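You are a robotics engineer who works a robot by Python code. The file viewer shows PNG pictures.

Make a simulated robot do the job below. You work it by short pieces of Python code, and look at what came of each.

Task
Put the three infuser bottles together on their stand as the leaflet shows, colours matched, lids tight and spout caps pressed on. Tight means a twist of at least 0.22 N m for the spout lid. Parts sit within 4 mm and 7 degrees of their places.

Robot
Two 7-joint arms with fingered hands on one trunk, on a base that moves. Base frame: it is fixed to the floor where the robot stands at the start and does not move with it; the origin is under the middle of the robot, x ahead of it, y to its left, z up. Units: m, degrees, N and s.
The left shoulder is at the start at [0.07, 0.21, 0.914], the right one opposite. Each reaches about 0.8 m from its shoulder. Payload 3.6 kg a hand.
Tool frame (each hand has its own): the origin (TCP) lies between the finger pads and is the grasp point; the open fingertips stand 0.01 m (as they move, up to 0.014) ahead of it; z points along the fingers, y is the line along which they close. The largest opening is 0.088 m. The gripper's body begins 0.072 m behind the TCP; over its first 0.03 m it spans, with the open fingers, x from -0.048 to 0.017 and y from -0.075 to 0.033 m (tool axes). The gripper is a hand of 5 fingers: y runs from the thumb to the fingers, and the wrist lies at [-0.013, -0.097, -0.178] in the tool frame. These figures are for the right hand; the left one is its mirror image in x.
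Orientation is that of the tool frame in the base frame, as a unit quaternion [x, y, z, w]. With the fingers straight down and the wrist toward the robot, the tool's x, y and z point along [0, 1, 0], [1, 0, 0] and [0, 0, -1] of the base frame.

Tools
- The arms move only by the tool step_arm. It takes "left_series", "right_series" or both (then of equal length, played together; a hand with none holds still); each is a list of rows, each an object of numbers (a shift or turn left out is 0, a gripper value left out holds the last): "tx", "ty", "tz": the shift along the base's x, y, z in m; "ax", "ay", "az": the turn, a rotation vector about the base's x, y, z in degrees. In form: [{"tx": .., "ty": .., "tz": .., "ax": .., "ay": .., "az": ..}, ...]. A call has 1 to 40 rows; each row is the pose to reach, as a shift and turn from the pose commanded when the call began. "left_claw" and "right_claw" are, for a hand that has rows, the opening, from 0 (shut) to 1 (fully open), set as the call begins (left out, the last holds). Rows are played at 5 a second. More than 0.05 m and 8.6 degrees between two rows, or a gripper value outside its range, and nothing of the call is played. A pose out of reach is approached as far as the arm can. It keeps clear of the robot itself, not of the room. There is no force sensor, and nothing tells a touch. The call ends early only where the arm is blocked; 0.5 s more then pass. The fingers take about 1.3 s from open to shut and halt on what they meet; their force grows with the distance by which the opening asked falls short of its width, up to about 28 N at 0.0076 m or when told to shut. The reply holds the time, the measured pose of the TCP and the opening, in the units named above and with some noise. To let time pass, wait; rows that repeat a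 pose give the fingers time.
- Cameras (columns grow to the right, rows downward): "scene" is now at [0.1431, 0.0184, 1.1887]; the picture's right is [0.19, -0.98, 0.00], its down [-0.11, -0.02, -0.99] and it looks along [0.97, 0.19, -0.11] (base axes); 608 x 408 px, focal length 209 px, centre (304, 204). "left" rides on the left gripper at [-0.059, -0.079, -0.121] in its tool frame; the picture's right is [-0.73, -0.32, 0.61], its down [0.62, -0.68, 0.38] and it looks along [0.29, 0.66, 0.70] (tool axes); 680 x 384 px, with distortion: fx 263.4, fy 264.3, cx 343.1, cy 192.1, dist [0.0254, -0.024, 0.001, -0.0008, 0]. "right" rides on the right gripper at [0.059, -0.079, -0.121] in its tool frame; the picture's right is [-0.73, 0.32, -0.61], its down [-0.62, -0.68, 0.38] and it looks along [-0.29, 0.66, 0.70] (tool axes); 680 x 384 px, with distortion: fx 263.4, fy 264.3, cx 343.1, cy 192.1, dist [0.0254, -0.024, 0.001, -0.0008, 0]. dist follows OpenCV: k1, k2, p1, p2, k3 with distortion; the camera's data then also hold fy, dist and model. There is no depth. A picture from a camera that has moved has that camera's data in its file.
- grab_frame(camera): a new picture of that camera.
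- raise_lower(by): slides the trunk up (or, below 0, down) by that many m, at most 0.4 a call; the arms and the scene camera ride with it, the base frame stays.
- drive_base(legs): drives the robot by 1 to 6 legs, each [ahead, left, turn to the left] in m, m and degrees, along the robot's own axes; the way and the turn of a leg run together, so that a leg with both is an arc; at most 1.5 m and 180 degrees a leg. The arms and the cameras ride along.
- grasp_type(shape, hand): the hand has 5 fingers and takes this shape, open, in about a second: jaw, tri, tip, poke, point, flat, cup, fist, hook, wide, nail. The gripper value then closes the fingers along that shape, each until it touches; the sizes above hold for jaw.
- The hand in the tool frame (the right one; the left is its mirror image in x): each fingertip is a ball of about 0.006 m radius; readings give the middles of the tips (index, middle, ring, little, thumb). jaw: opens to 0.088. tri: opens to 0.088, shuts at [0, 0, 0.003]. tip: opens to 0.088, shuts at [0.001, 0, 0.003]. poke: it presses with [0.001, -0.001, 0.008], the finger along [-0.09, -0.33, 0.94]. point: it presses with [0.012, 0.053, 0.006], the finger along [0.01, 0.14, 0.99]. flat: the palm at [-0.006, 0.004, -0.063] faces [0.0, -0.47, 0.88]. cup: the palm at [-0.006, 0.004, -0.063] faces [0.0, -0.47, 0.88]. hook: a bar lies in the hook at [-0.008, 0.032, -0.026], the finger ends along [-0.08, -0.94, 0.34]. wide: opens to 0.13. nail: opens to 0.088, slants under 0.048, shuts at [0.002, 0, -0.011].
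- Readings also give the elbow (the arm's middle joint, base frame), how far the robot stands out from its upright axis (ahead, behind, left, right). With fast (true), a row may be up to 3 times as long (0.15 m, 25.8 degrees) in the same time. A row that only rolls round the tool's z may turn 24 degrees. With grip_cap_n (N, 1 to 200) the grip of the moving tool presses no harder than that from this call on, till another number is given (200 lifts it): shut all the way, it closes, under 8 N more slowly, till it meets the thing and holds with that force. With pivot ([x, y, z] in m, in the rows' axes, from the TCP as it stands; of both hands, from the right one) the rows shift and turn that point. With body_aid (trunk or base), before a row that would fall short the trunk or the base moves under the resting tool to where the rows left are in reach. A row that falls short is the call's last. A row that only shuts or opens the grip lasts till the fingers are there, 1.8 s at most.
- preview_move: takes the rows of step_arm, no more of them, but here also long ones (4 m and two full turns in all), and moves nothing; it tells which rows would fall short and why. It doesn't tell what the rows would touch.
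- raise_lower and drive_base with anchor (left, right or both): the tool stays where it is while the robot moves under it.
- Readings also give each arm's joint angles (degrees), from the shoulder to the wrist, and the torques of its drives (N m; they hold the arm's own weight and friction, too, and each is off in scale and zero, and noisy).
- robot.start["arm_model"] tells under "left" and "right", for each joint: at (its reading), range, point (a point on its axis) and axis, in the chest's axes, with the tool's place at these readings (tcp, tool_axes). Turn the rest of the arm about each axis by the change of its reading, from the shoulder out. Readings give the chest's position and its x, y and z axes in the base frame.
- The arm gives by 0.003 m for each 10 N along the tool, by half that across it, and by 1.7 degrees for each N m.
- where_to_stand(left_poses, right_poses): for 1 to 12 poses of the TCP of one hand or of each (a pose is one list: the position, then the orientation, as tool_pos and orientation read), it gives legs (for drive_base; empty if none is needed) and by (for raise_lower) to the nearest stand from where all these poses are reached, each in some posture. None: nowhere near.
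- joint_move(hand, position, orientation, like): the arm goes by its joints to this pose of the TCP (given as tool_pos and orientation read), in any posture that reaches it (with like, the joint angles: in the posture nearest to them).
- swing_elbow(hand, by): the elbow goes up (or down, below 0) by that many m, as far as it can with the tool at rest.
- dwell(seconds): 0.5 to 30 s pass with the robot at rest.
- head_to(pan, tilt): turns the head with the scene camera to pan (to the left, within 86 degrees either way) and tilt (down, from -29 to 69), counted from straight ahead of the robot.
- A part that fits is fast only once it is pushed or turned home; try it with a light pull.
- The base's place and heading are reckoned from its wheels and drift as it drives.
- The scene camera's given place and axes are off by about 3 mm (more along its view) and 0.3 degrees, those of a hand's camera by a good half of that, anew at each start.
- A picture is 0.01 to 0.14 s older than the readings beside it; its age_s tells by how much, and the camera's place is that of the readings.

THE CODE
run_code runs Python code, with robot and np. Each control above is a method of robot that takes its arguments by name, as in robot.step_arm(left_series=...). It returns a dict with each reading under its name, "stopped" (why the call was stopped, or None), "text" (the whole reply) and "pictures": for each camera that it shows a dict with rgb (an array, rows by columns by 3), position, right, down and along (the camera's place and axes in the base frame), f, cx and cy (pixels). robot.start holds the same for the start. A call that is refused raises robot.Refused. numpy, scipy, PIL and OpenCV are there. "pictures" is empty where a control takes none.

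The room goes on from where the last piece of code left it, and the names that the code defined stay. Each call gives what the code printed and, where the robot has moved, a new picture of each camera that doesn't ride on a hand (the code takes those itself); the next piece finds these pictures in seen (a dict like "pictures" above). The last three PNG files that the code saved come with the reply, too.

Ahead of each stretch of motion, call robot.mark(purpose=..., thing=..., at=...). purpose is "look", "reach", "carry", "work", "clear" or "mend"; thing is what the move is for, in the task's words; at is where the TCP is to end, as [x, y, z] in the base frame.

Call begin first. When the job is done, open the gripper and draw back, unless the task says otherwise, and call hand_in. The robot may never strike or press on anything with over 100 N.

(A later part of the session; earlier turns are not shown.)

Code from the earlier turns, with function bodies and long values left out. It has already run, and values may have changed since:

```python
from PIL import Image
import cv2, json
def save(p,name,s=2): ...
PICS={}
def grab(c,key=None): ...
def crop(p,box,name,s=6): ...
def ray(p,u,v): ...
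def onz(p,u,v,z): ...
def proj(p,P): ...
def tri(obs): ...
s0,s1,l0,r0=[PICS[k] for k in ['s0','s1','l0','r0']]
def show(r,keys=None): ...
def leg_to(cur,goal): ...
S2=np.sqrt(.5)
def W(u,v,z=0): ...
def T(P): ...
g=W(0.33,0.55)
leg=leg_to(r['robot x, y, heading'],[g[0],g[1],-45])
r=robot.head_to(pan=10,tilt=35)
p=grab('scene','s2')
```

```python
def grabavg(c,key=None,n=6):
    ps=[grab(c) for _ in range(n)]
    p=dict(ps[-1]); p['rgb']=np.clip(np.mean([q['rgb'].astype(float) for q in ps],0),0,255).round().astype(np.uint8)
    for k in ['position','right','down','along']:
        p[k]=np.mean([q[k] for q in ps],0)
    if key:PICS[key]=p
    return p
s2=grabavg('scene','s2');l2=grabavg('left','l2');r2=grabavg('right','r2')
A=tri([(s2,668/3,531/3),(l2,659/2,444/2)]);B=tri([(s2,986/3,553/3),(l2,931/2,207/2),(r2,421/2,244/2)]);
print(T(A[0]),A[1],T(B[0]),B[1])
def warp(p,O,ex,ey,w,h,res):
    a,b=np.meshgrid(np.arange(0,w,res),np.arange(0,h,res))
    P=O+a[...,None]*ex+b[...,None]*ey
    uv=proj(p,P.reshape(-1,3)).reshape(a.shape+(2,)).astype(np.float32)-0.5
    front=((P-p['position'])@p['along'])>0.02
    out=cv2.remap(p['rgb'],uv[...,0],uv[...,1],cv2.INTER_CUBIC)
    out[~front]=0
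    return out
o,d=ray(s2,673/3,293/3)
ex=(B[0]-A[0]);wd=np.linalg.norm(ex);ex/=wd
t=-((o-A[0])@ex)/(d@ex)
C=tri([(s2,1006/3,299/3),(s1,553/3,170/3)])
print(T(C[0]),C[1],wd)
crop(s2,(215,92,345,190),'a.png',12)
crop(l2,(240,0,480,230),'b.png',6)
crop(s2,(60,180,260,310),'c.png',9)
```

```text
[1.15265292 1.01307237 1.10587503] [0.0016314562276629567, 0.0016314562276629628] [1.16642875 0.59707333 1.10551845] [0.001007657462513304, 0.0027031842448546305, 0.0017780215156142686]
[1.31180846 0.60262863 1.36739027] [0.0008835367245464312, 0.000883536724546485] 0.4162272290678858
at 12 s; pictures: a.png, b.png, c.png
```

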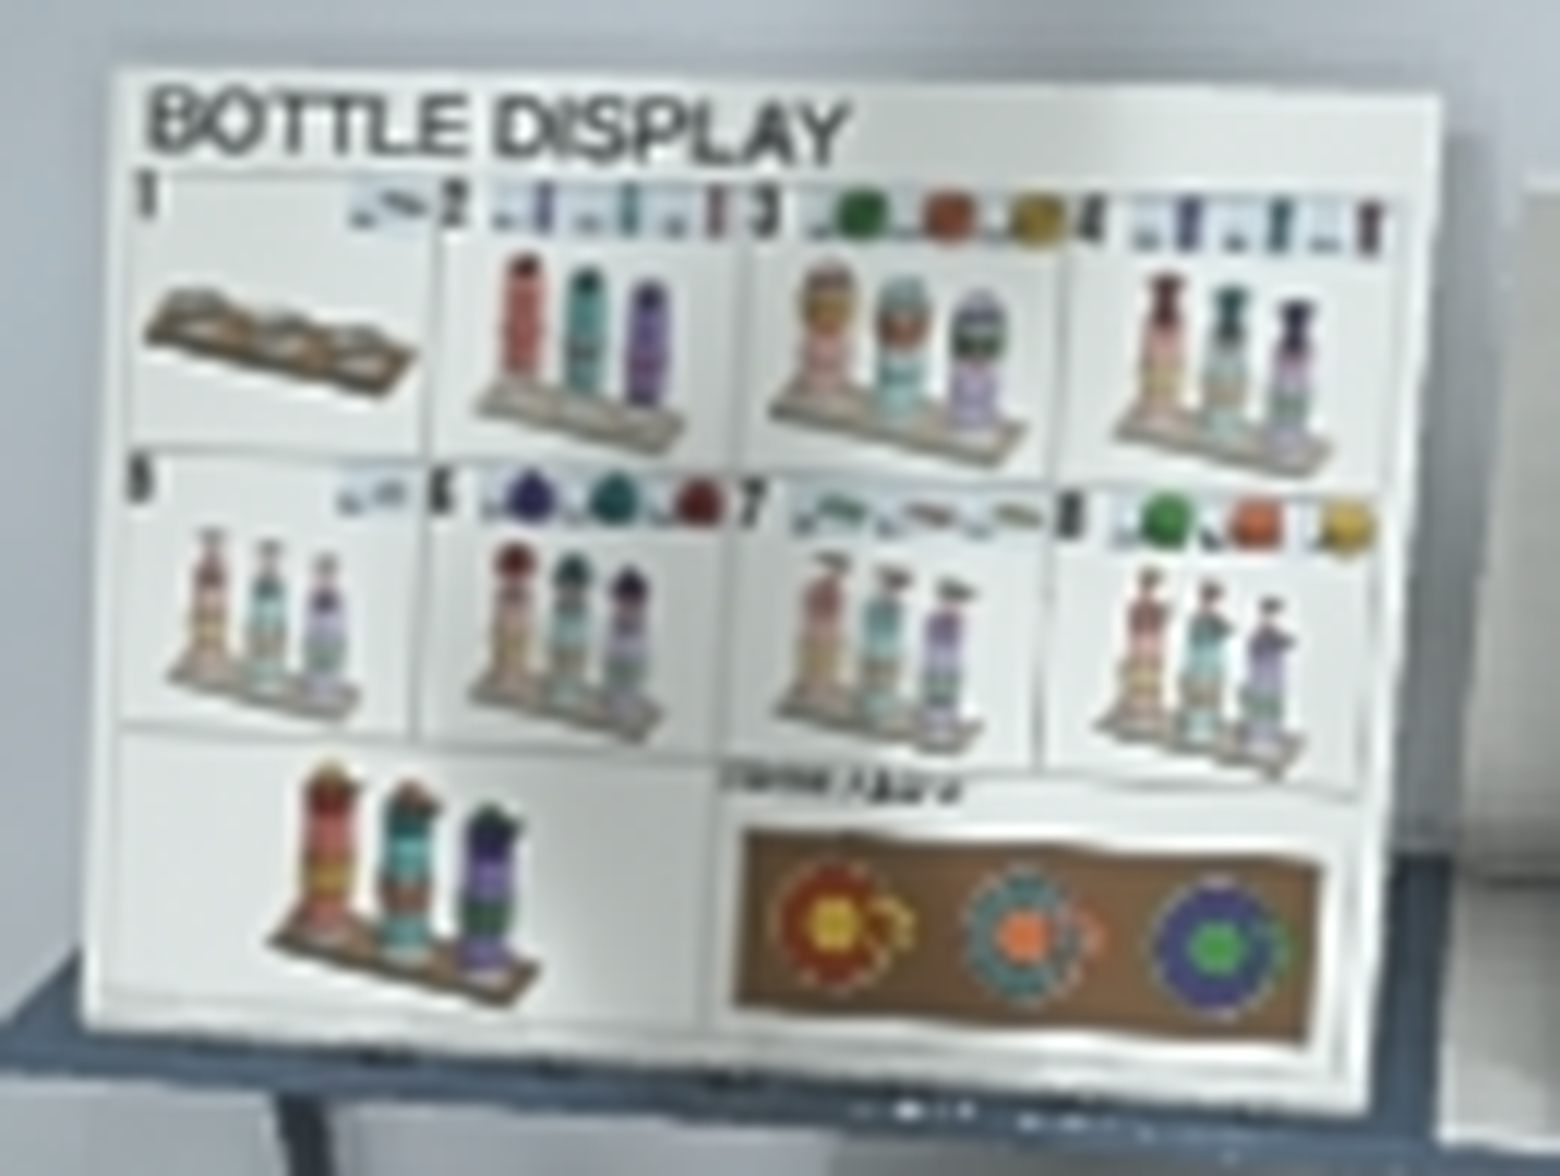

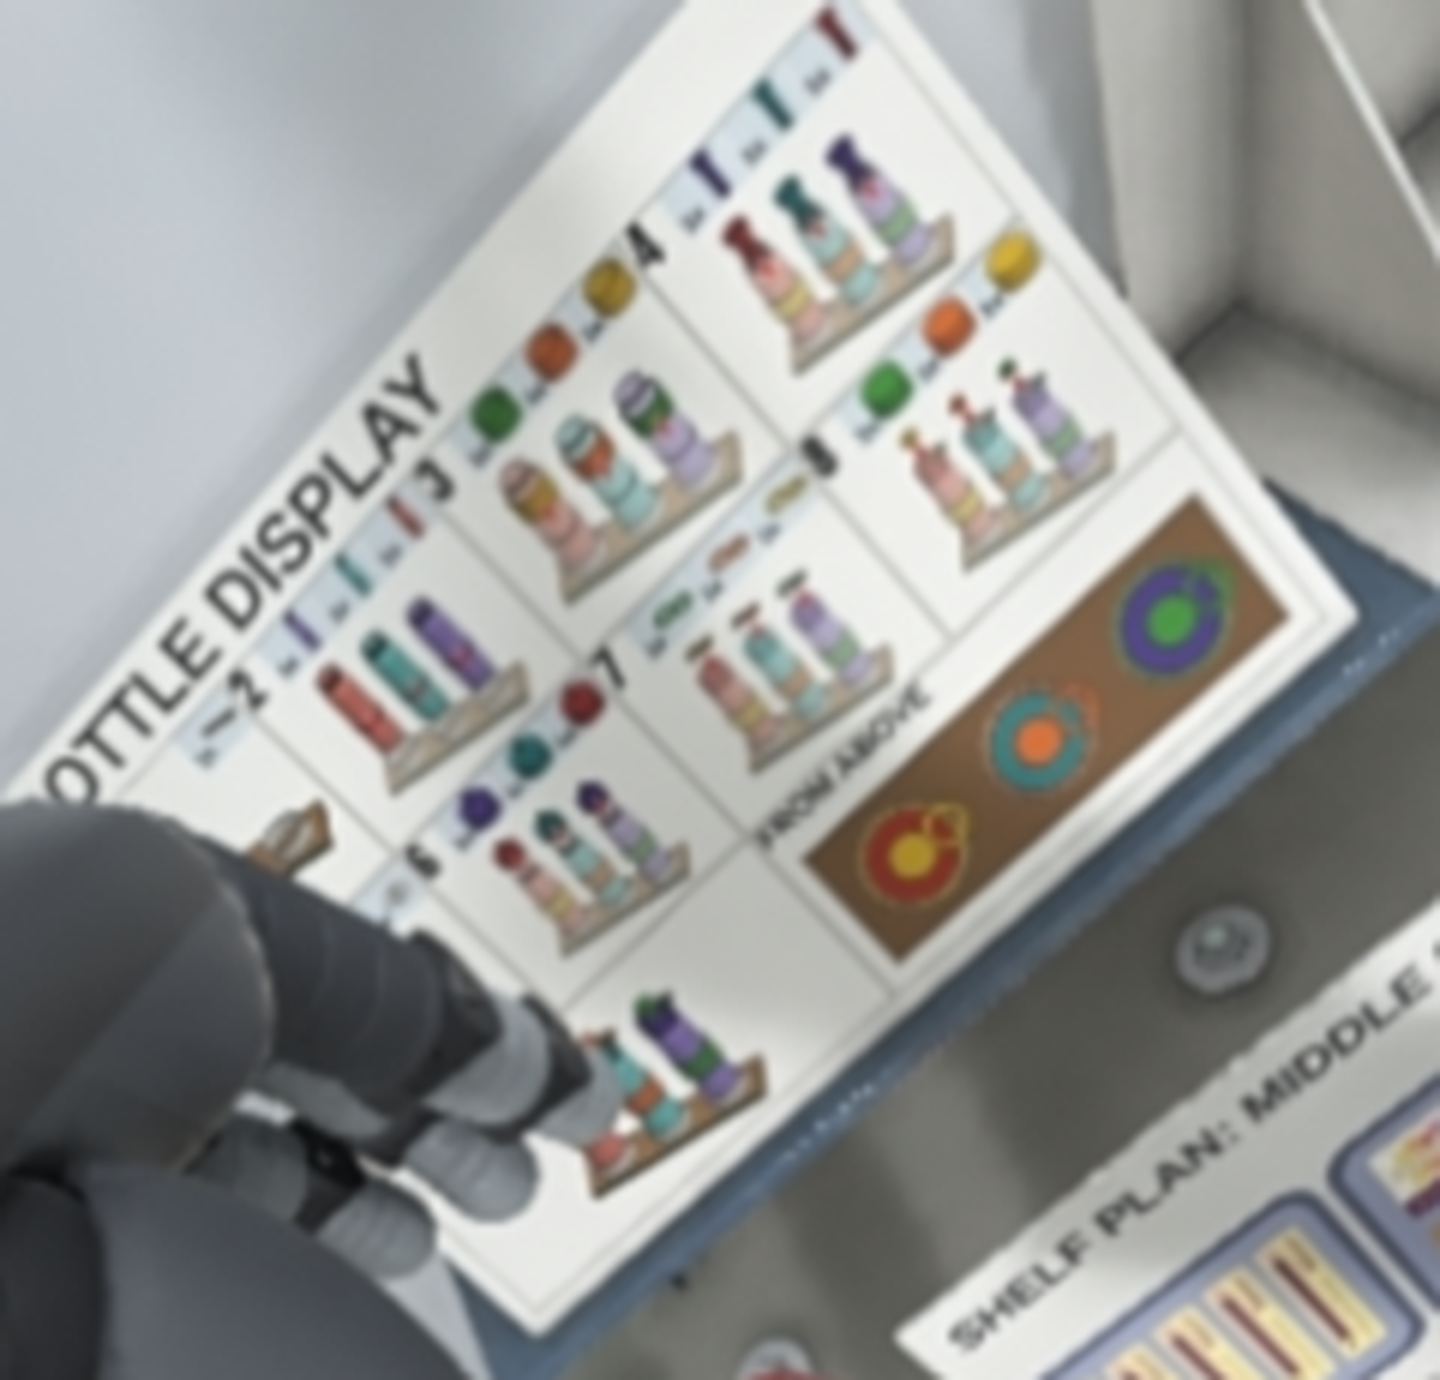

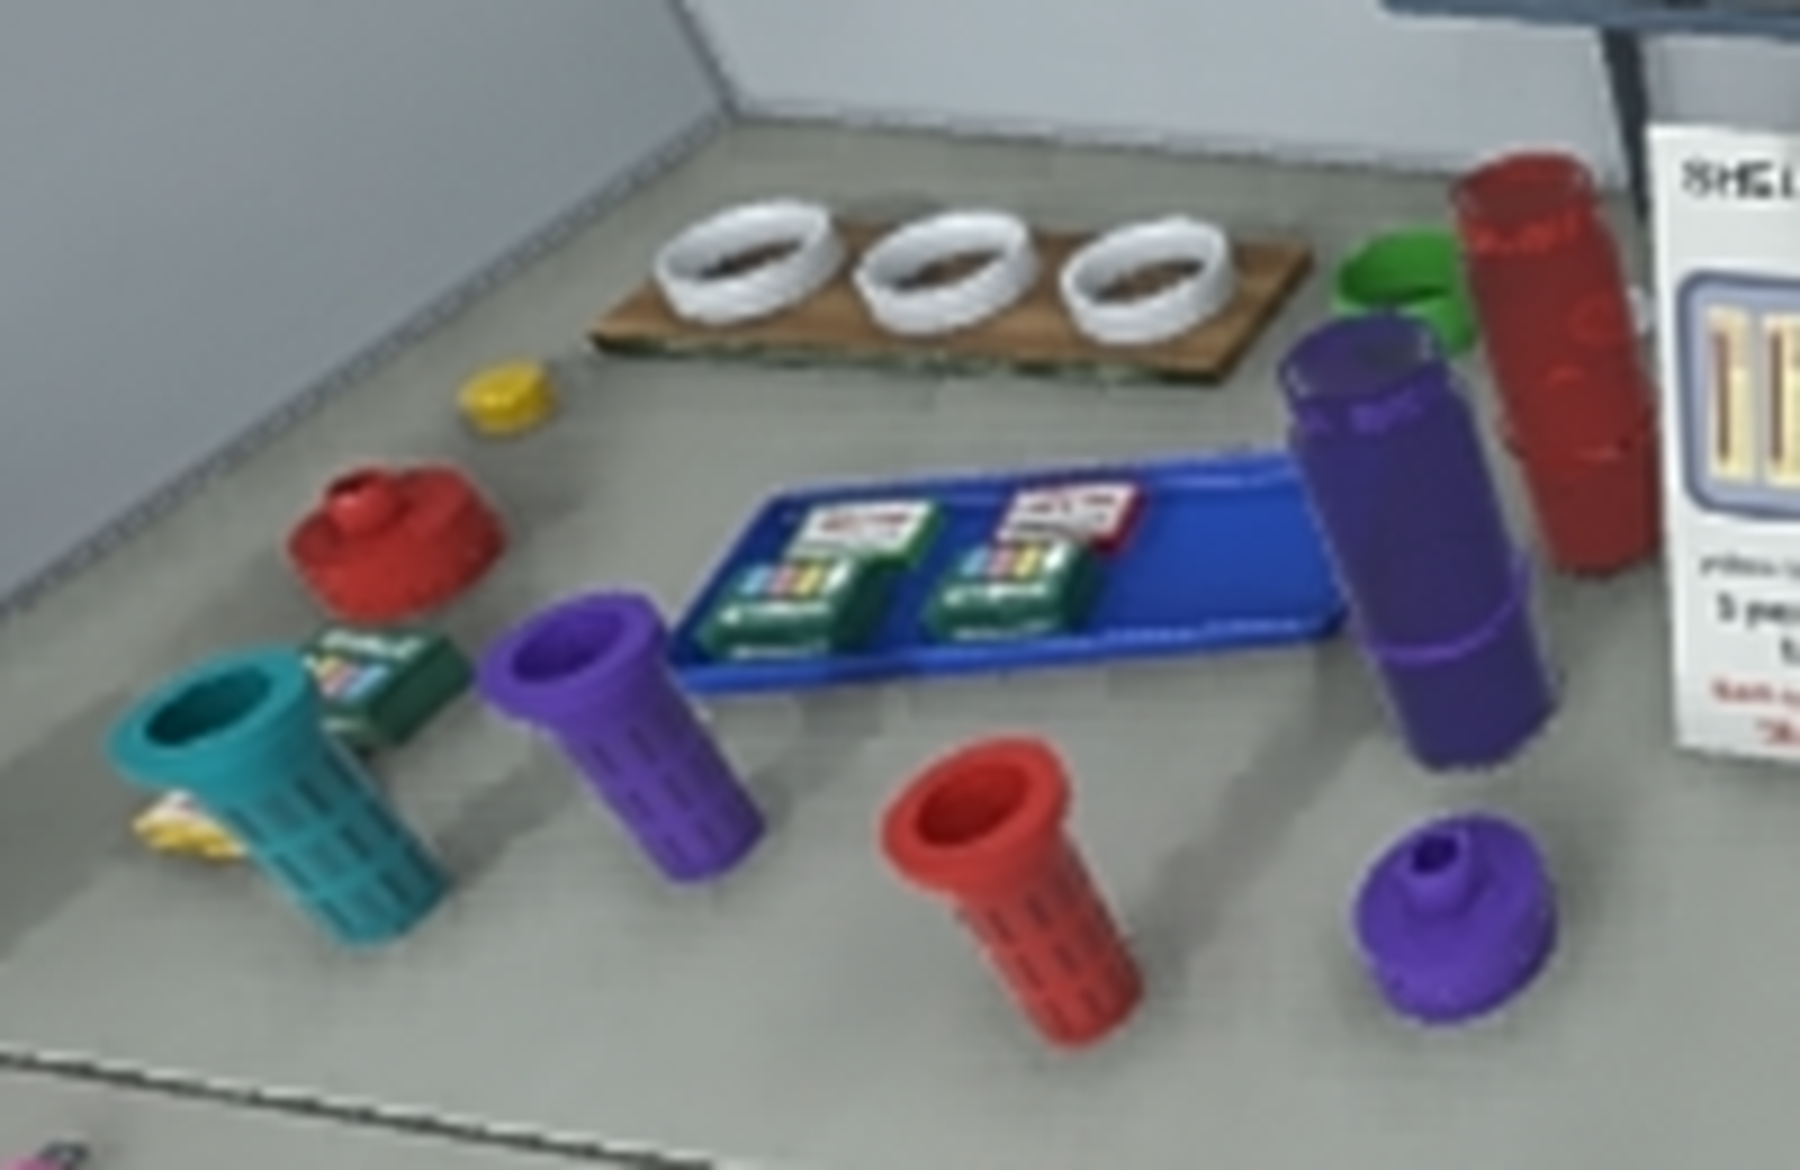

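```python
from PIL import ImageDraw
def topmap(p,z,u0,u1,v0,v1,res=0.001,grid=0.1):
    im=warp(p,W(u1,v1,z),W(0,-1),W(-1,0),v1-v0,u1-u0,res)
    im=Image.fromarray(im);d=ImageDraw.Draw(im)
    if grid:
      for u in np.arange(np.ceil(u0/grid)*grid,u1,grid):
        y=(u1-u)/res;d.text((2,y-10),'%.2f'%u,fill=(255,0,0))
        for v in np.arange(np.ceil(v0/grid)*grid,v1,grid):
            x=(v1-v)/res;d.line([x-4,y,x+4,y],fill=(255,0,0));d.line([x,y-4,x,y+4],fill=(255,0,0))
      for v in np.arange(np.ceil(v0/grid)*grid,v1,grid):
        d.text(((v1-v)/res,2),'%.2f'%v,fill=(255,0,0))
    return im
for nm,o in dict(yring=[(s2,896/3,939/3),(l2,1192/2,567/2),(r2,33/2,594/2)],oring=[(s2,1050/3,976/3),(r2,187/2,693/2)],disc=[(s2,852/3,851/3),(l2,1060/2,528/2),(r2,53/2,467/2)],disc2=[(l2,887/2,316/2),(r2,361/2,265/2)],gring=[(l2,1058/2,186/2),(r2,528/2,397/2)],
   btl=[(s2,731/3,582/3),(l2,779/2,446/2)],btr=[(s2,1110/3,610/3),(l2,1156/2,143/2),(r2,474/2,416/2)],bbl=[(s2,738/3,787/3),(l2,906/2,553/2)],bbr=[(s2,1080/3,827/3),(l2,1222/2,337/2),(r2,359/2,547/2)],
   shelfR=[(s2,1270/3,583/3),(r2,667/2,450/2)],shelfL=[(s2,641/3,540/3),(l2,648/2,466/2)],
   ptop=[(s2,634/3,664/3),(l2,775/2,568/2)],rtop=[(s2,688/3,603/3),(l2,738/2,478/2)],ttop=[(s2,1324/3,680/3),(r2,634/2,556/2),(l2,1343/2,20/2)],
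   rinf=[(s2,505/3,811/3),(l2,820/2,745/2)],ycap=[(s2,348/3,669/3),(l2,546/2,706/2)],ring1=[(s2,428/3,623/3),(l2,549/2,630/2)]).items():
    X,e=tri(o);print(nm,T(X).round(3),np.round(e,4))
topmap(s2,0.855,0.6,1.5,0.0,1.8).save('a.png')
topmap(l2,0.855,0.6,1.5,0.0,1.8).save('b.png')
topmap(r2,0.855,0.6,1.5,-0.4,1.4).save('c.png')
```

```text
yring [0.804 0.643 0.859] [0.0014 0.0029 0.0017]
oring [0.797 0.49  0.86 ] [0.0006 0.0006]
disc [0.892 0.71  0.862] [0.0013 0.0029 0.0019]
disc2 [1.262 0.687 0.858] [0.0005 0.0005]
gring [1.256 0.403 0.857] [0.0005 0.0005]
btl [1.037 0.874 1.114] [0.0012 0.0012]
btr [1.046 0.459 1.12 ] [0.0014 0.0014 0.0015]
bbl [0.95  0.869 0.871] [0.0004 0.0004]
bbr [0.966 0.455 0.865] [0.0011 0.0027 0.0017]
shelfR [1.162 0.267 1.102] [0.001 0.001]
shelfL [1.145 1.049 1.094] [0. 0.]
ptop [0.96  0.967 1.045] [0.0011 0.0011]
rtop [1.075 0.958 1.051] [0.0007 0.0007]
ttop [1.066 0.222 1.042] [0.002  0.0034 0.0036]
rinf [0.809 1.04  0.968] [0.0001 0.0001]
ycap [1.053 1.536 0.877] [0.0015 0.0015]
ring1 [1.159 1.486 0.892] [0.0007 0.0007]
at 12 s; pictures: a.png, b.png, c.png
```

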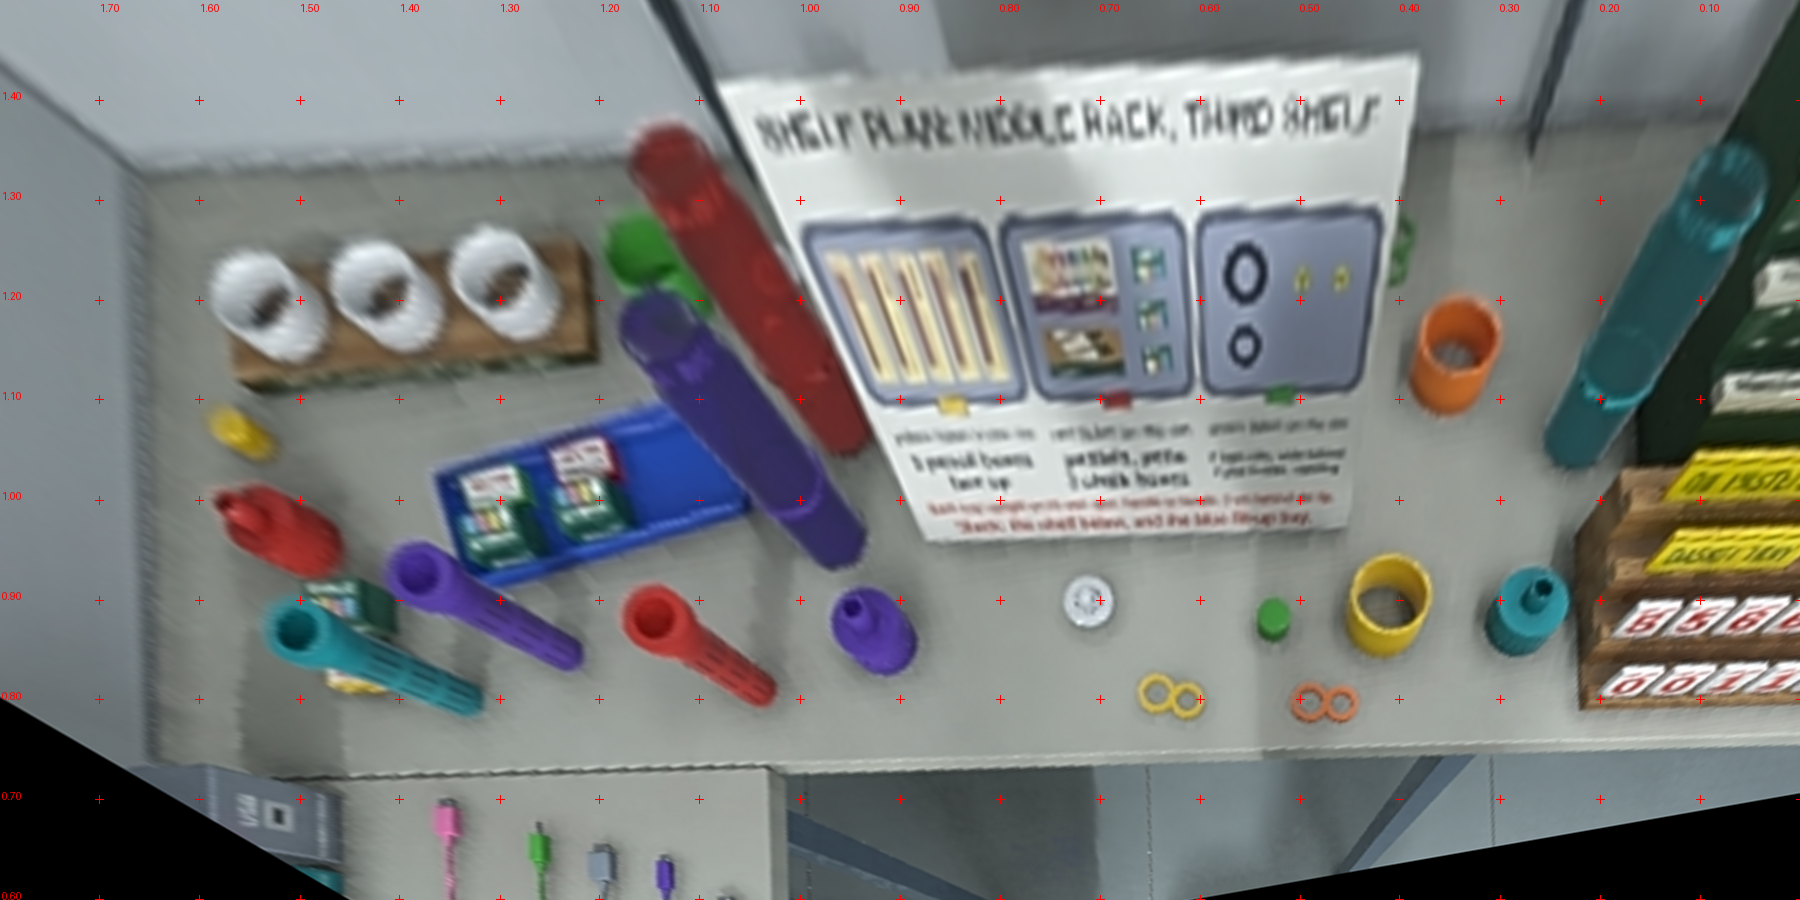

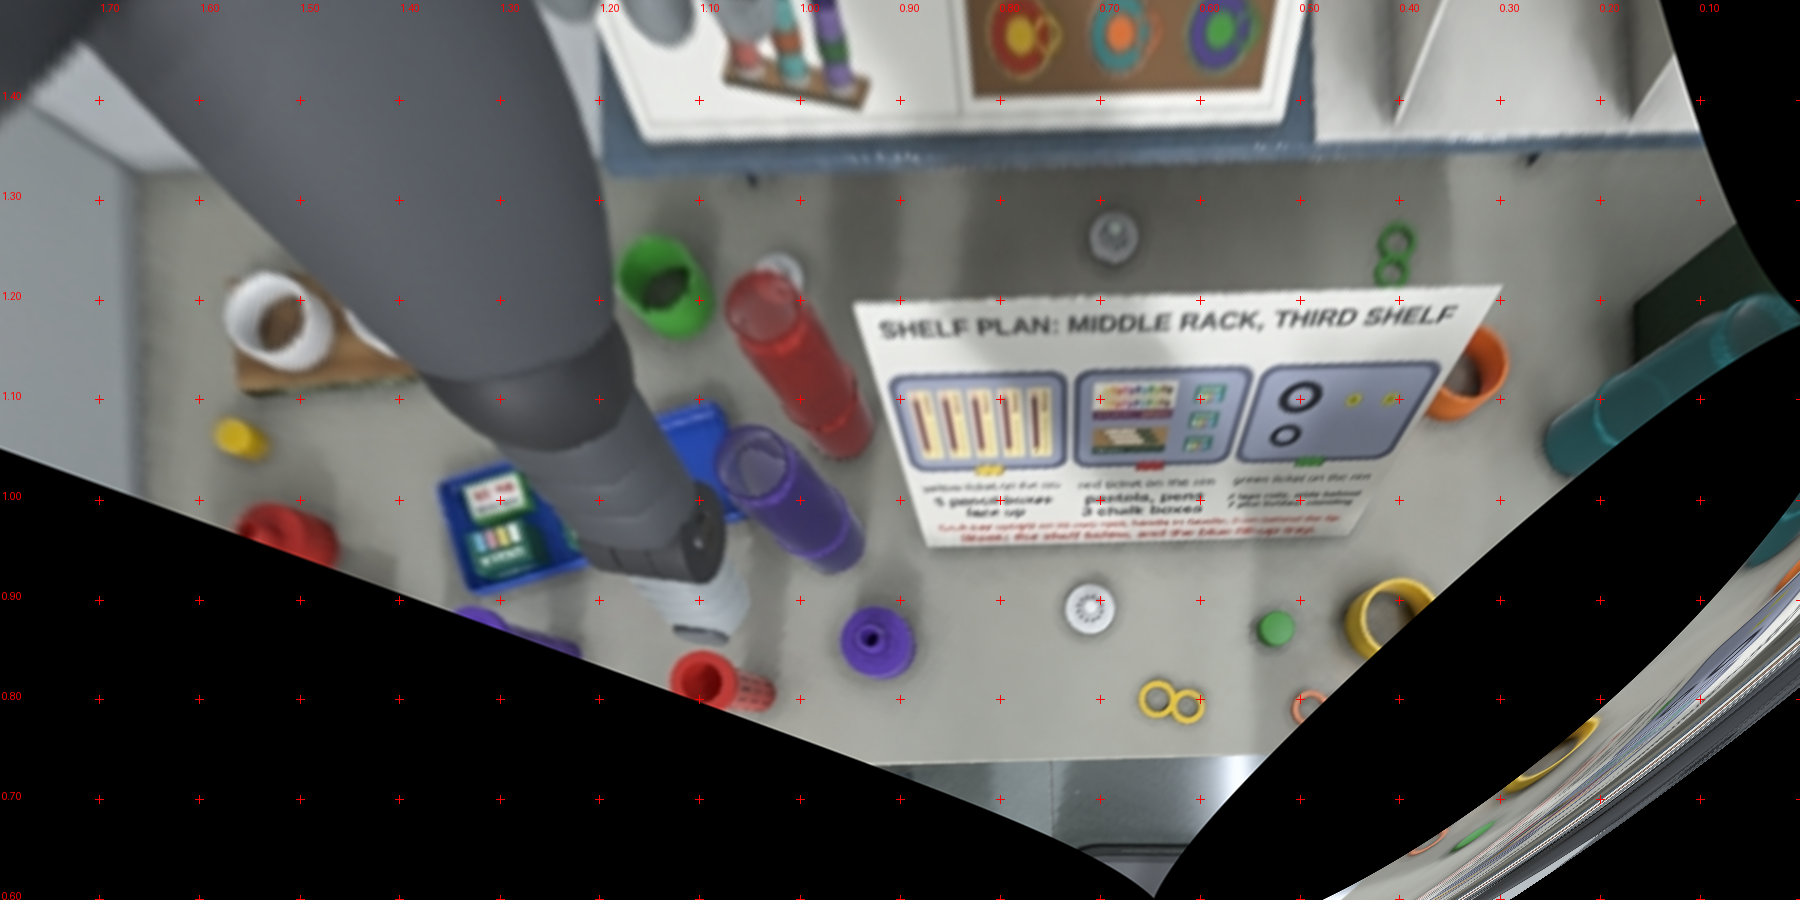

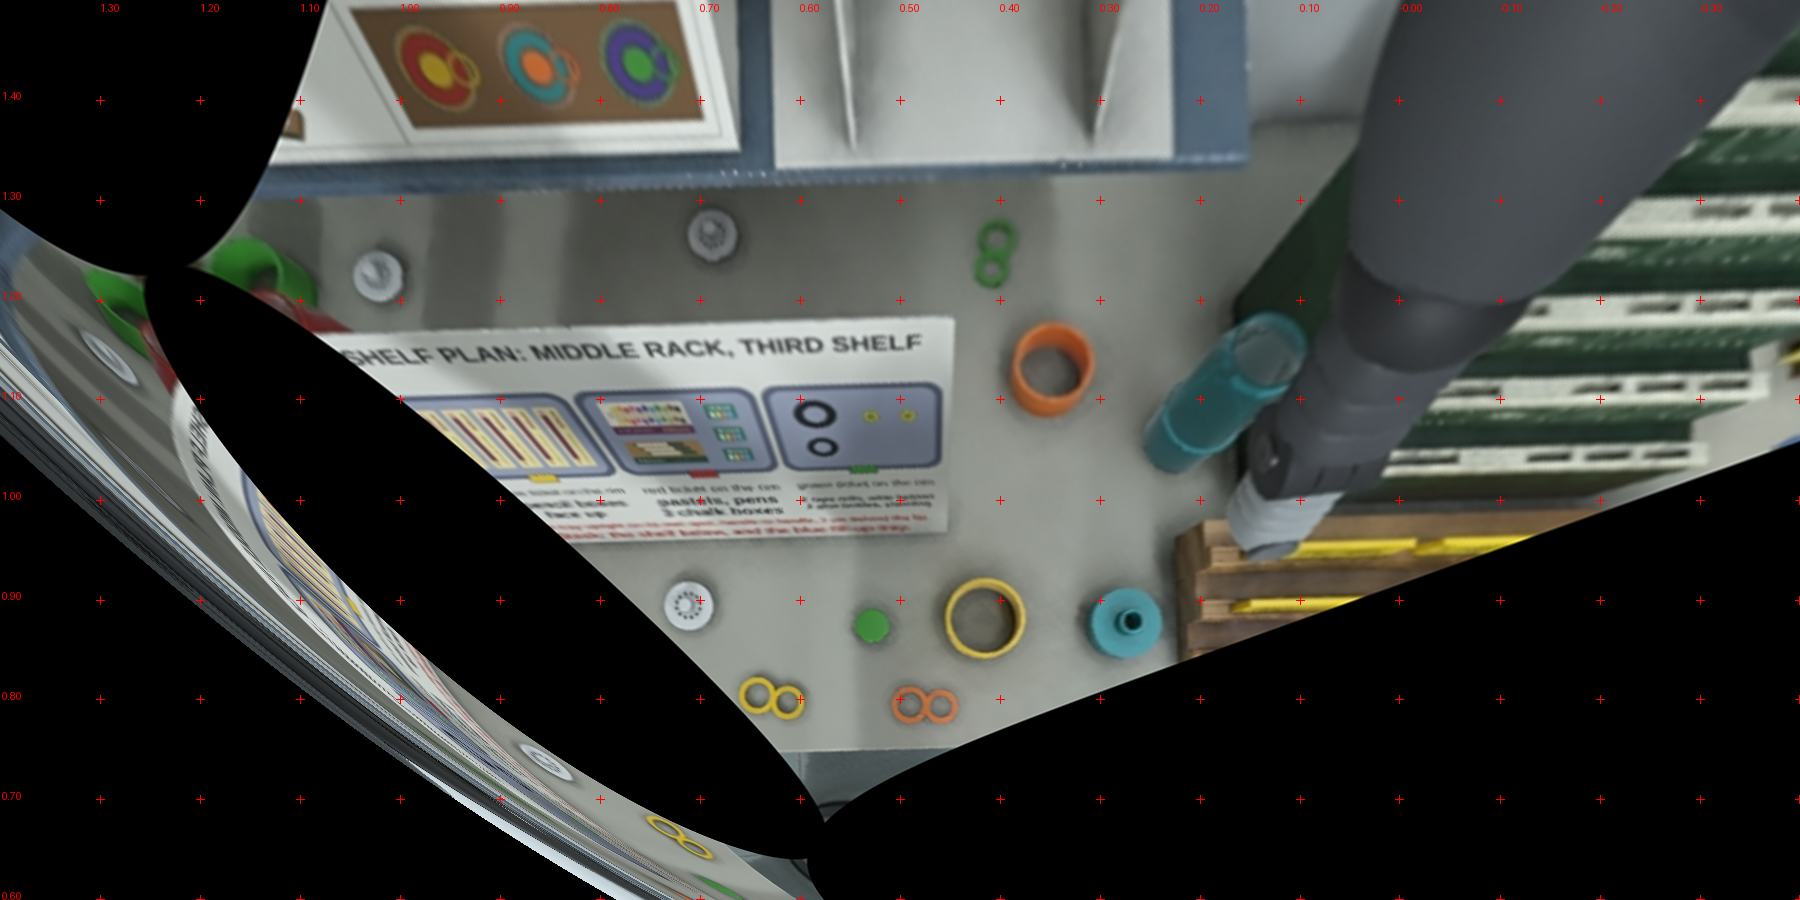

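```python
import time,os
print(os.cpu_count())
from scipy.spatial.transform import Rotation as Rot
from scipy.optimize import least_squares
AM=robot.start['arm_model']
MOD={}
for h in AM:
    m=AM[h]
    ax=np.array(m['axis']);ax/=np.linalg.norm(ax,axis=1)[:,None]
    Rt=np.array(m['tool_axes']).T;U,_,V=np.linalg.svd(Rt)
    MOD[h]=dict(at=np.array(m['at']),rng=np.array(m['range']),pt=np.array(m['point']),ax=ax,tcp=np.array(m['tcp']),R=U@V)
def rodr(a,t):
    K=np.array([[0,-a[2],a[1]],[a[2],0,-a[0]],[-a[1],a[0],0]])
    return np.eye(3)+np.sin(t)*K+(1-np.cos(t))*K@K
def fk(h,q,full=False):
    m=MOD[h];R=np.eye(3);t=np.zeros(3);pts=[];axs=[]
    for i in range(7):
        pts.append(R@m['pt'][i]+t);axs.append(R@m['ax'][i])
        Ri=rodr(m['ax'][i],np.radians(q[i]-m['at'][i]))
        t=t+R@(m['pt'][i]-Ri@m['pt'][i]);R=R@Ri
    P=R@m['tcp']+t;Rt=R@m['R']
    return (P,Rt,np.array(pts),np.array(axs)) if full else (P,Rt)
for h in MOD:
    P,Rt,pts,axs=fk(h,np.zeros(7),True)
    print(h,P.round(3));print(Rt.round(3));print(pts.round(3));print(axs.round(2))
    print('wrist in tool',(Rt.T@(pts[5]-P)).round(3),(Rt.T@(pts[6]-P)).round(3),(Rt.T@axs[6]).round(3))
crop(l2,(560,290,680,384),'a.png',8)
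crop(s1,(180,160,260,200),'b.png',16)
crop(s0,(420,240,480,280),'c.png',16)
```

```text
2
left [ 0.04   0.198 -0.798]
[[ 0.   0.8 -0.6]
 [ 1.   0.   0. ]
 [ 0.  -0.6 -0.8]]
[[ 0.068  0.142  0.   ]
 [ 0.068  0.21   0.   ]
 [ 0.068  0.21  -0.092]
 [ 0.098  0.21  -0.306]
 [ 0.069  0.21  -0.399]
 [ 0.069  0.21  -0.598]
 [ 0.069  0.21  -0.653]]
[[ 0. -1. -0.]
 [ 1.  0.  0.]
 [-0. -0.  1.]
 [ 0. -1. -0.]
 [-0. -0.  1.]
 [-0. -1. -0.]
 [-0. -0.  1.]]
wrist in tool [ 0.013 -0.097 -0.178] [ 0.013 -0.064 -0.134] [-0.    -0.602 -0.799]
right [ 0.04  -0.198 -0.798]
[[-0.   0.8 -0.6]
 [ 1.   0.   0. ]
 [ 0.  -0.6 -0.8]]
[[ 0.068 -0.143  0.   ]
 [ 0.068 -0.211  0.   ]
 [ 0.068 -0.211 -0.092]
 [ 0.098 -0.211 -0.307]
 [ 0.069 -0.211 -0.4  ]
 [ 0.069 -0.21  -0.598]
 [ 0.069 -0.21  -0.653]]
[[ 0. -1. -0.]
 [-1. -0. -0.]
 [ 0.  0. -1.]
 [ 0. -1. -0.]
 [ 0.  0. -1.]
 [ 0. -1. -0.]
 [ 0.  0. -1.]]
wrist in tool [-0.013 -0.097 -0.178] [-0.013 -0.064 -0.134] [-0.     0.602  0.799]
at 12 s; pictures: a.png, b.png, c.png
```

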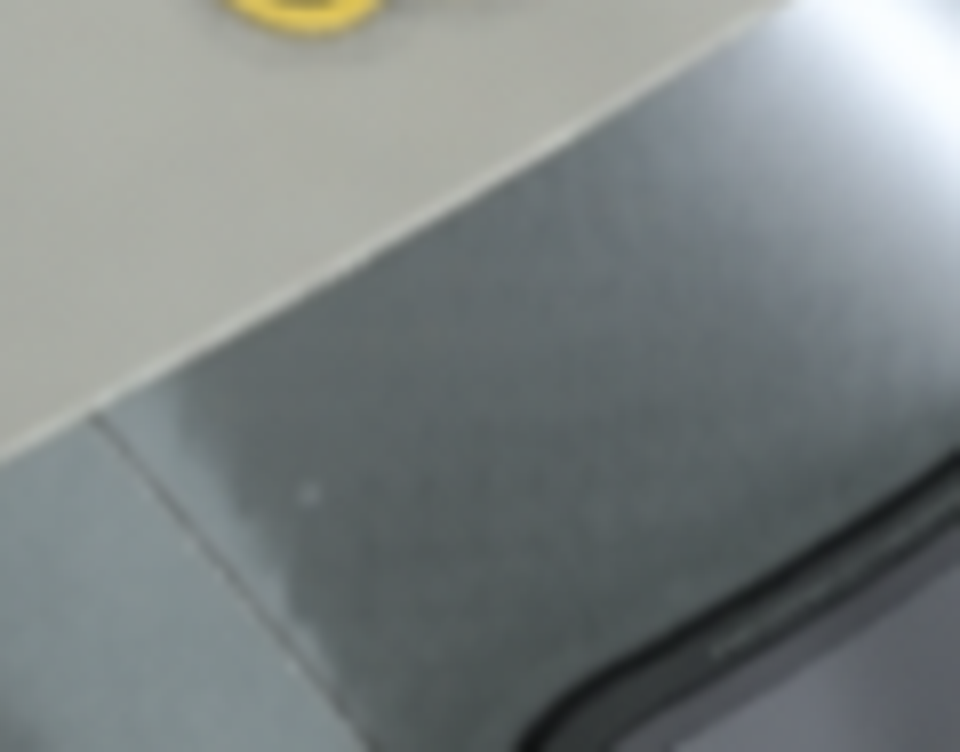

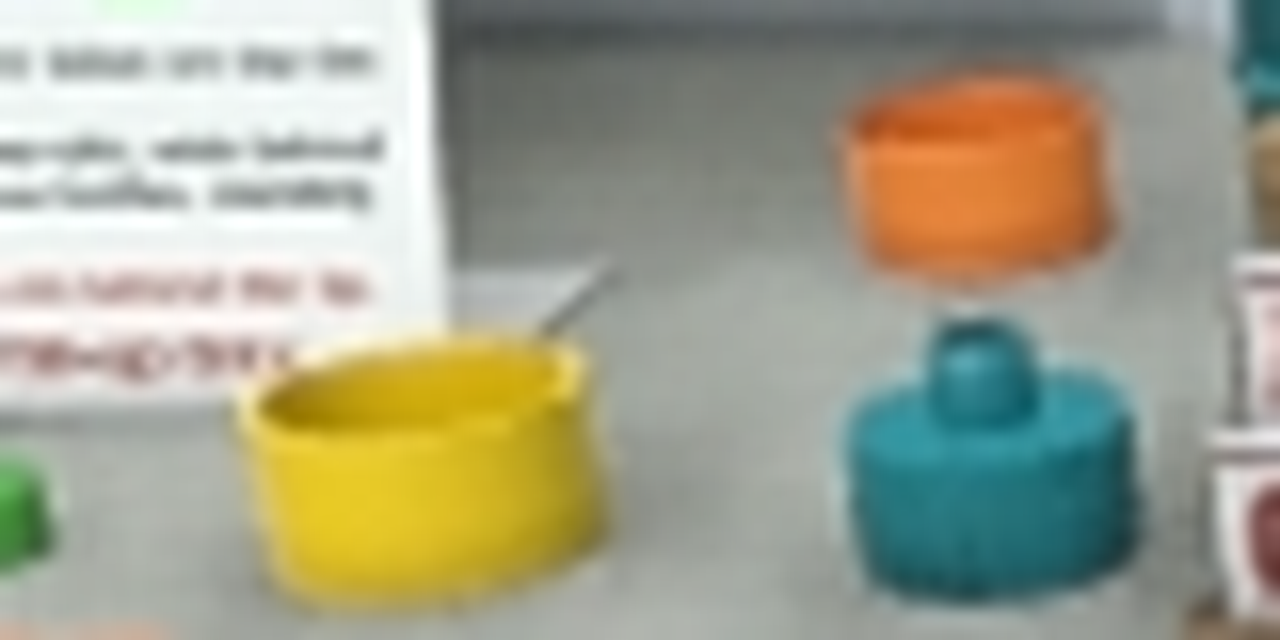

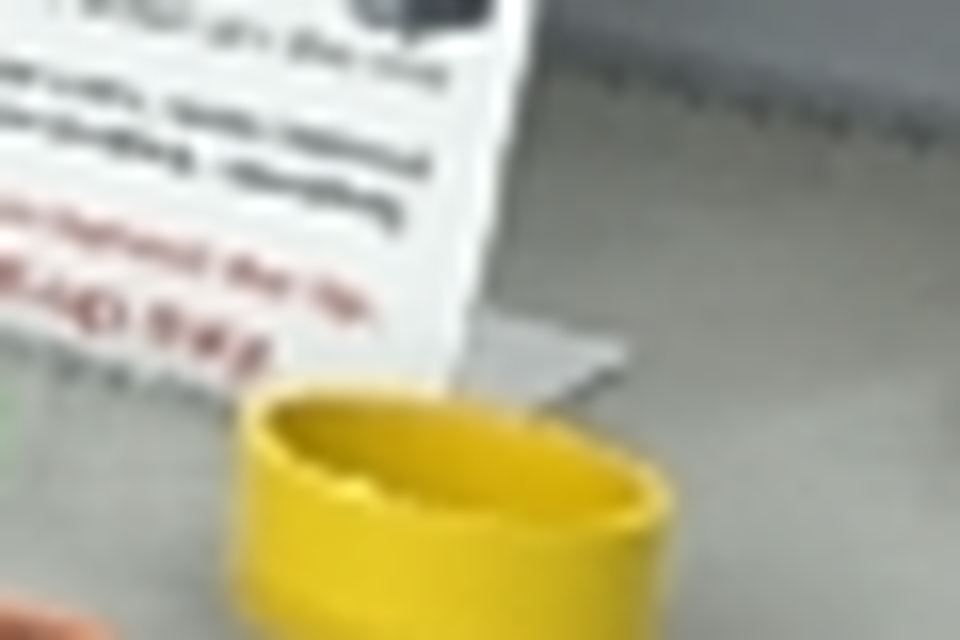

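```python
def inrobot(P,pose):
    x,y,h=pose;c,s=np.cos(np.radians(h)),np.sin(np.radians(h))
    return np.array([c*(P[0]-x)+s*(P[1]-y),-s*(P[0]-x)+c*(P[1]-y),P[2]])
for z in [0.1,0.2,0.3]:
    print('z',z)
    for (u,v) in [(560+520/8,290+750/8),(560+570/8,290+690/8),(560+700/8,290+610/8),(560+955/8,290+455/8)]:
        print(inrobot(onz(l2,u,v,z),(0.6375,0.1465,-44.9)).round(3),end=' ')
    print()
    for (u,v) in [(1290/2,762/2),(1310/2,735/2),(1358/2,700/2)]:
        print(inrobot(onz(l0,u,v,z),(0.0033,0.0016,0.1)).round(3),end=' ')
    print()
print('foot corner',T(onz(s1,180+610/16,160+265/16,0.858)),T(onz(s0,420+630/16,240+350/16,0.858)))
print('legs',T(onz(s1,763/3,1060/3,0)),T(onz(s0,900/3,1147/3,0)))
print('leg top',T(tri([(s2,1205/3,1072/3),(s1,700/3,660/3),(s0,1425/3,972/3)])[0]))
print('leg top corner',T(tri([(s2,478/3,1015/3),(s0,897/3,760/3)])[0]))
crop(l0,(600,300,680,384),'a.png',8)
```

```text
z 0.1
[0.207 0.145 0.1  ] [0.218 0.113 0.1  ] [0.22  0.048 0.1  ] [ 0.217 -0.077  0.1  ] 
[0.232 0.11  0.1  ] [0.247 0.068 0.1  ] [ 0.25  -0.009  0.1  ] 
z 0.2
[0.22  0.148 0.2  ] [0.23  0.118 0.2  ] [0.232 0.058 0.2  ] [ 0.229 -0.059  0.2  ] 
[0.246 0.117 0.2  ] [0.26  0.079 0.2  ] [0.263 0.009 0.2  ] 
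z 0.3
[0.233 0.151 0.3  ] [0.242 0.123 0.3  ] [0.244 0.067 0.3  ] [ 0.241 -0.041  0.3  ] 
[0.26  0.124 0.3  ] [0.273 0.089 0.3  ] [0.275 0.026 0.3  ] 
foot corner [1.06753656 0.44080668 0.858     ] [1.07889431 0.4469493  0.858     ]
legs [0.77726099 0.29342959 0.        ] [0.68865728 1.05556676 0.        ]
leg top [0.79018104 0.30927205 0.77685359]
leg top corner [0.6888031  1.05625334 0.79050948]
at 12 s; pictures: a.png
```

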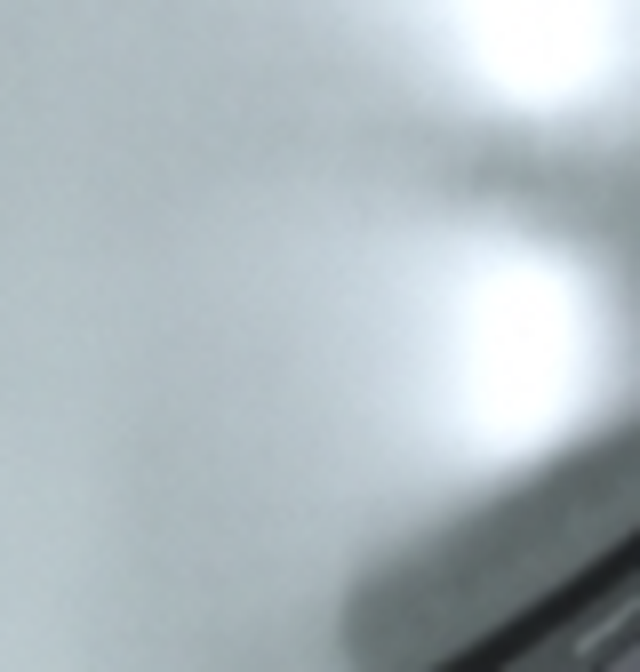

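```python
robot.mark(purpose="look", thing="near parts and the table edge", at=[0.9304,-0.3422,1.4473])
r=robot.head_to(pan=15,tilt=66)
s3=grabavg('scene','s3');save(s3,'scene.png',3)
print({k:v for k,v in s3.items() if k!='rgb'})
```

```text
{'position': array([0.7272, 0.0792, 1.4512]), 'right': array([-5.027e-01, -8.645e-01, -2.000e-04]), 'down': array([-0.7904,  0.4597, -0.4048]), 'along': array([ 0.3501, -0.2033, -0.9144]), 'f': 208.8, 'cx': 304.0, 'cy': 204.0, 'age_s': 0.045}
at 14 s; pictures: scene, scene.png
```

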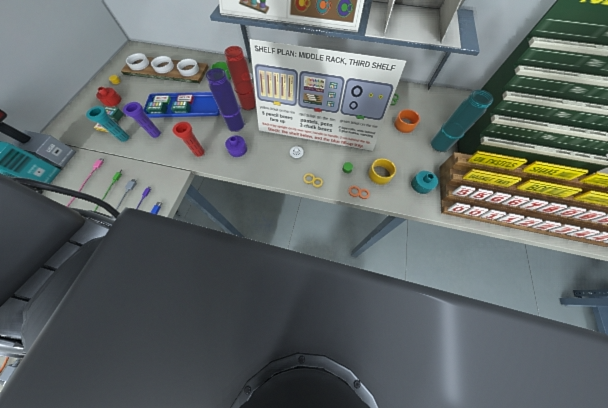

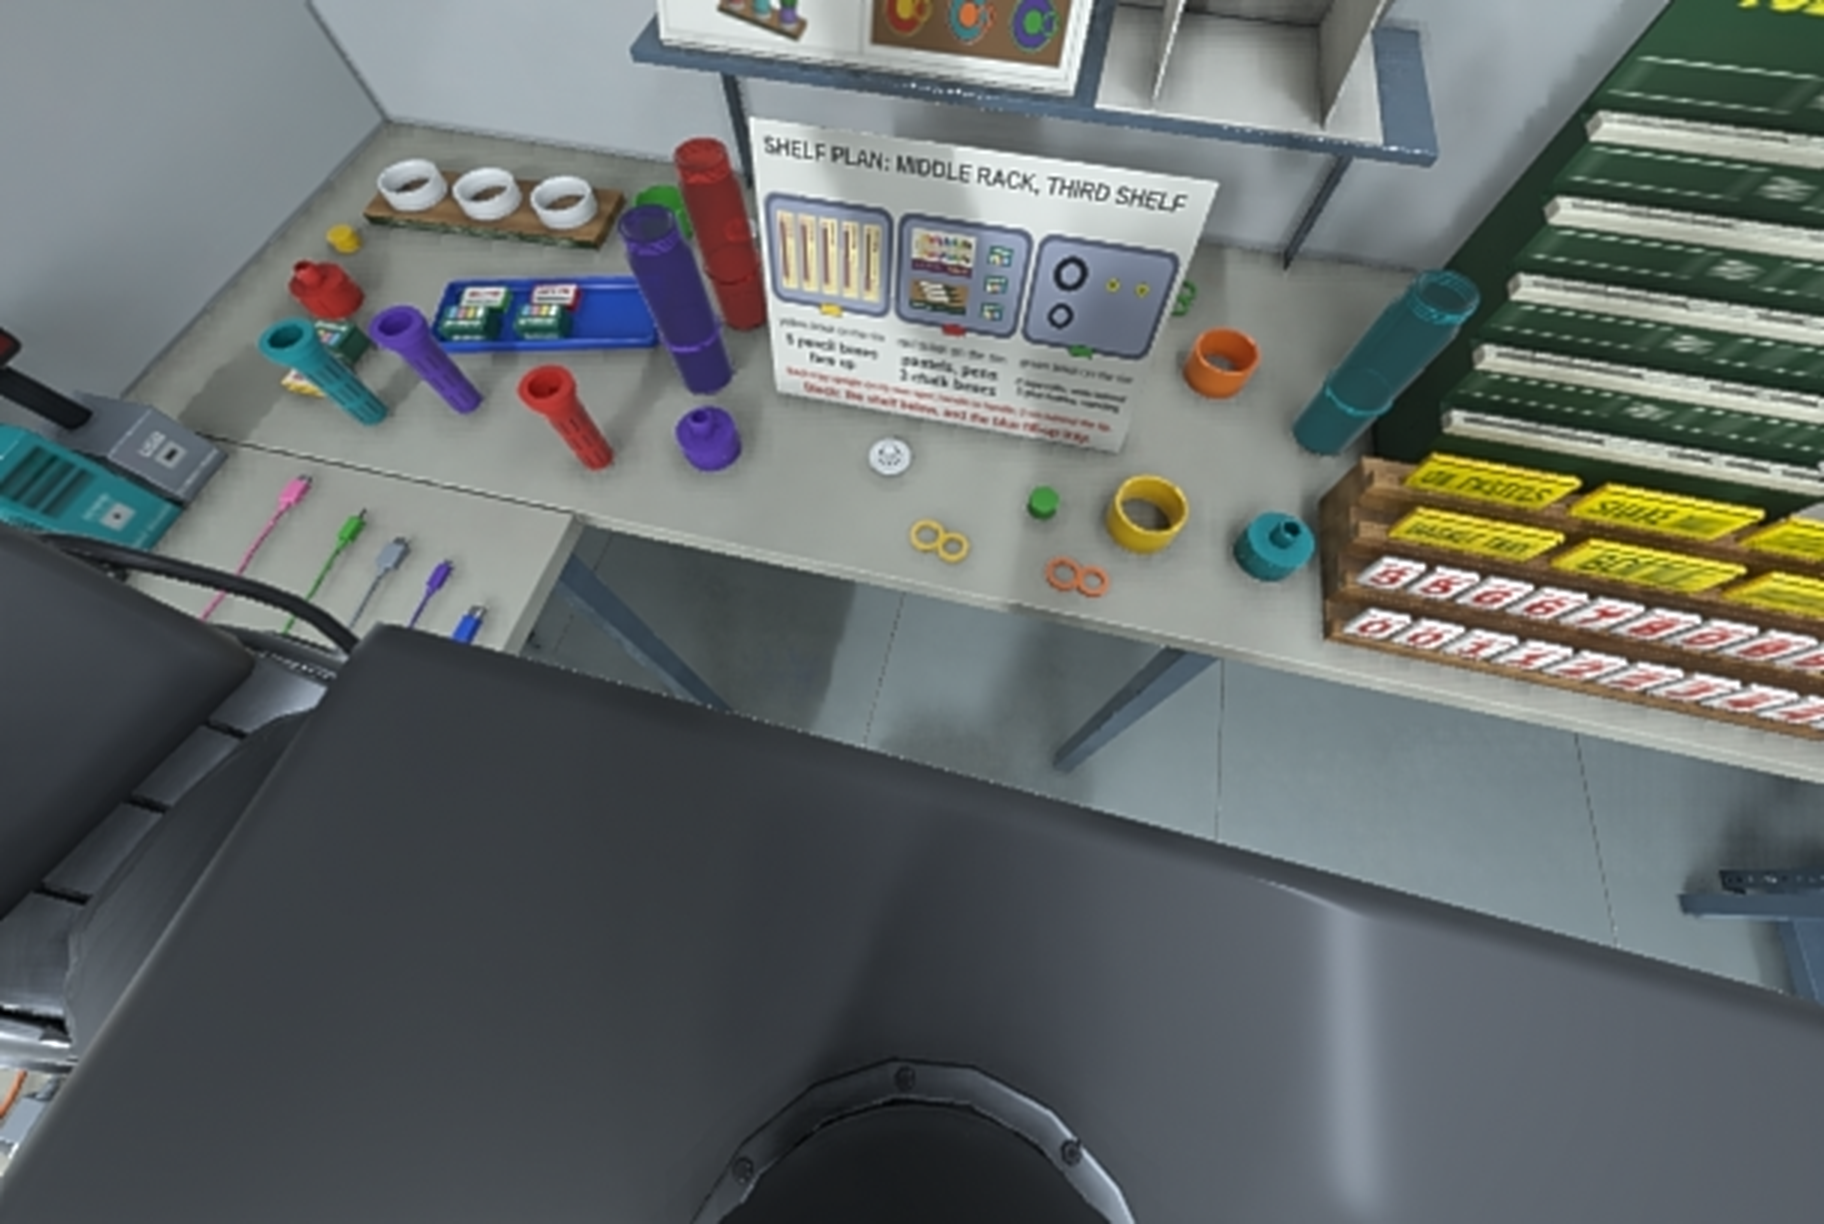

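```python
pose=(0.6375,0.1465,-44.9)
for z in [1.28,1.30,1.32,1.34,1.36]:
    print(z,[inrobot(onz(s3,u/3,v/3,z),pose).round(3) for u,v in [(380,625),(1000,775),(1820,1010),(905,1060)]])
print(inrobot(s3['position'],pose),inrobot(s2['position'],pose))
crop(s3,(110,40,230,130),'a.png',14)
crop(r2,(0,200,260,384),'b.png',7)
crop(s3,(200,30,320,170),'c.png',10)
```

```text
1.28 [array([0.14 , 0.186, 1.28 ]), array([ 0.144, -0.   ,  1.28 ]), array([ 0.14 , -0.196,  1.28 ]), array([0.076, 0.008, 1.28 ])]
1.3 [array([0.137, 0.166, 1.3  ]), array([0.14 , 0.002, 1.3  ]), array([ 0.137, -0.171,  1.3  ]), array([0.08 , 0.009, 1.3  ])]
1.32 [array([0.133, 0.146, 1.32 ]), array([0.136, 0.004, 1.32 ]), array([ 0.133, -0.146,  1.32 ]), array([0.084, 0.01 , 1.32 ])]
1.34 [array([0.13 , 0.126, 1.34 ]), array([0.133, 0.005, 1.34 ]), array([ 0.13 , -0.122,  1.34 ]), array([0.089, 0.011, 1.34 ])]
1.36 [array([0.127, 0.107, 1.36 ]), array([0.129, 0.007, 1.36 ]), array([ 0.126, -0.097,  1.36 ]), array([0.093, 0.012, 1.36 ])]
[0.11104324 0.01564541 1.4512    ] [0.14031742 0.01559432 1.492     ]
at 14 s; pictures: a.png, b.png, c.png
```

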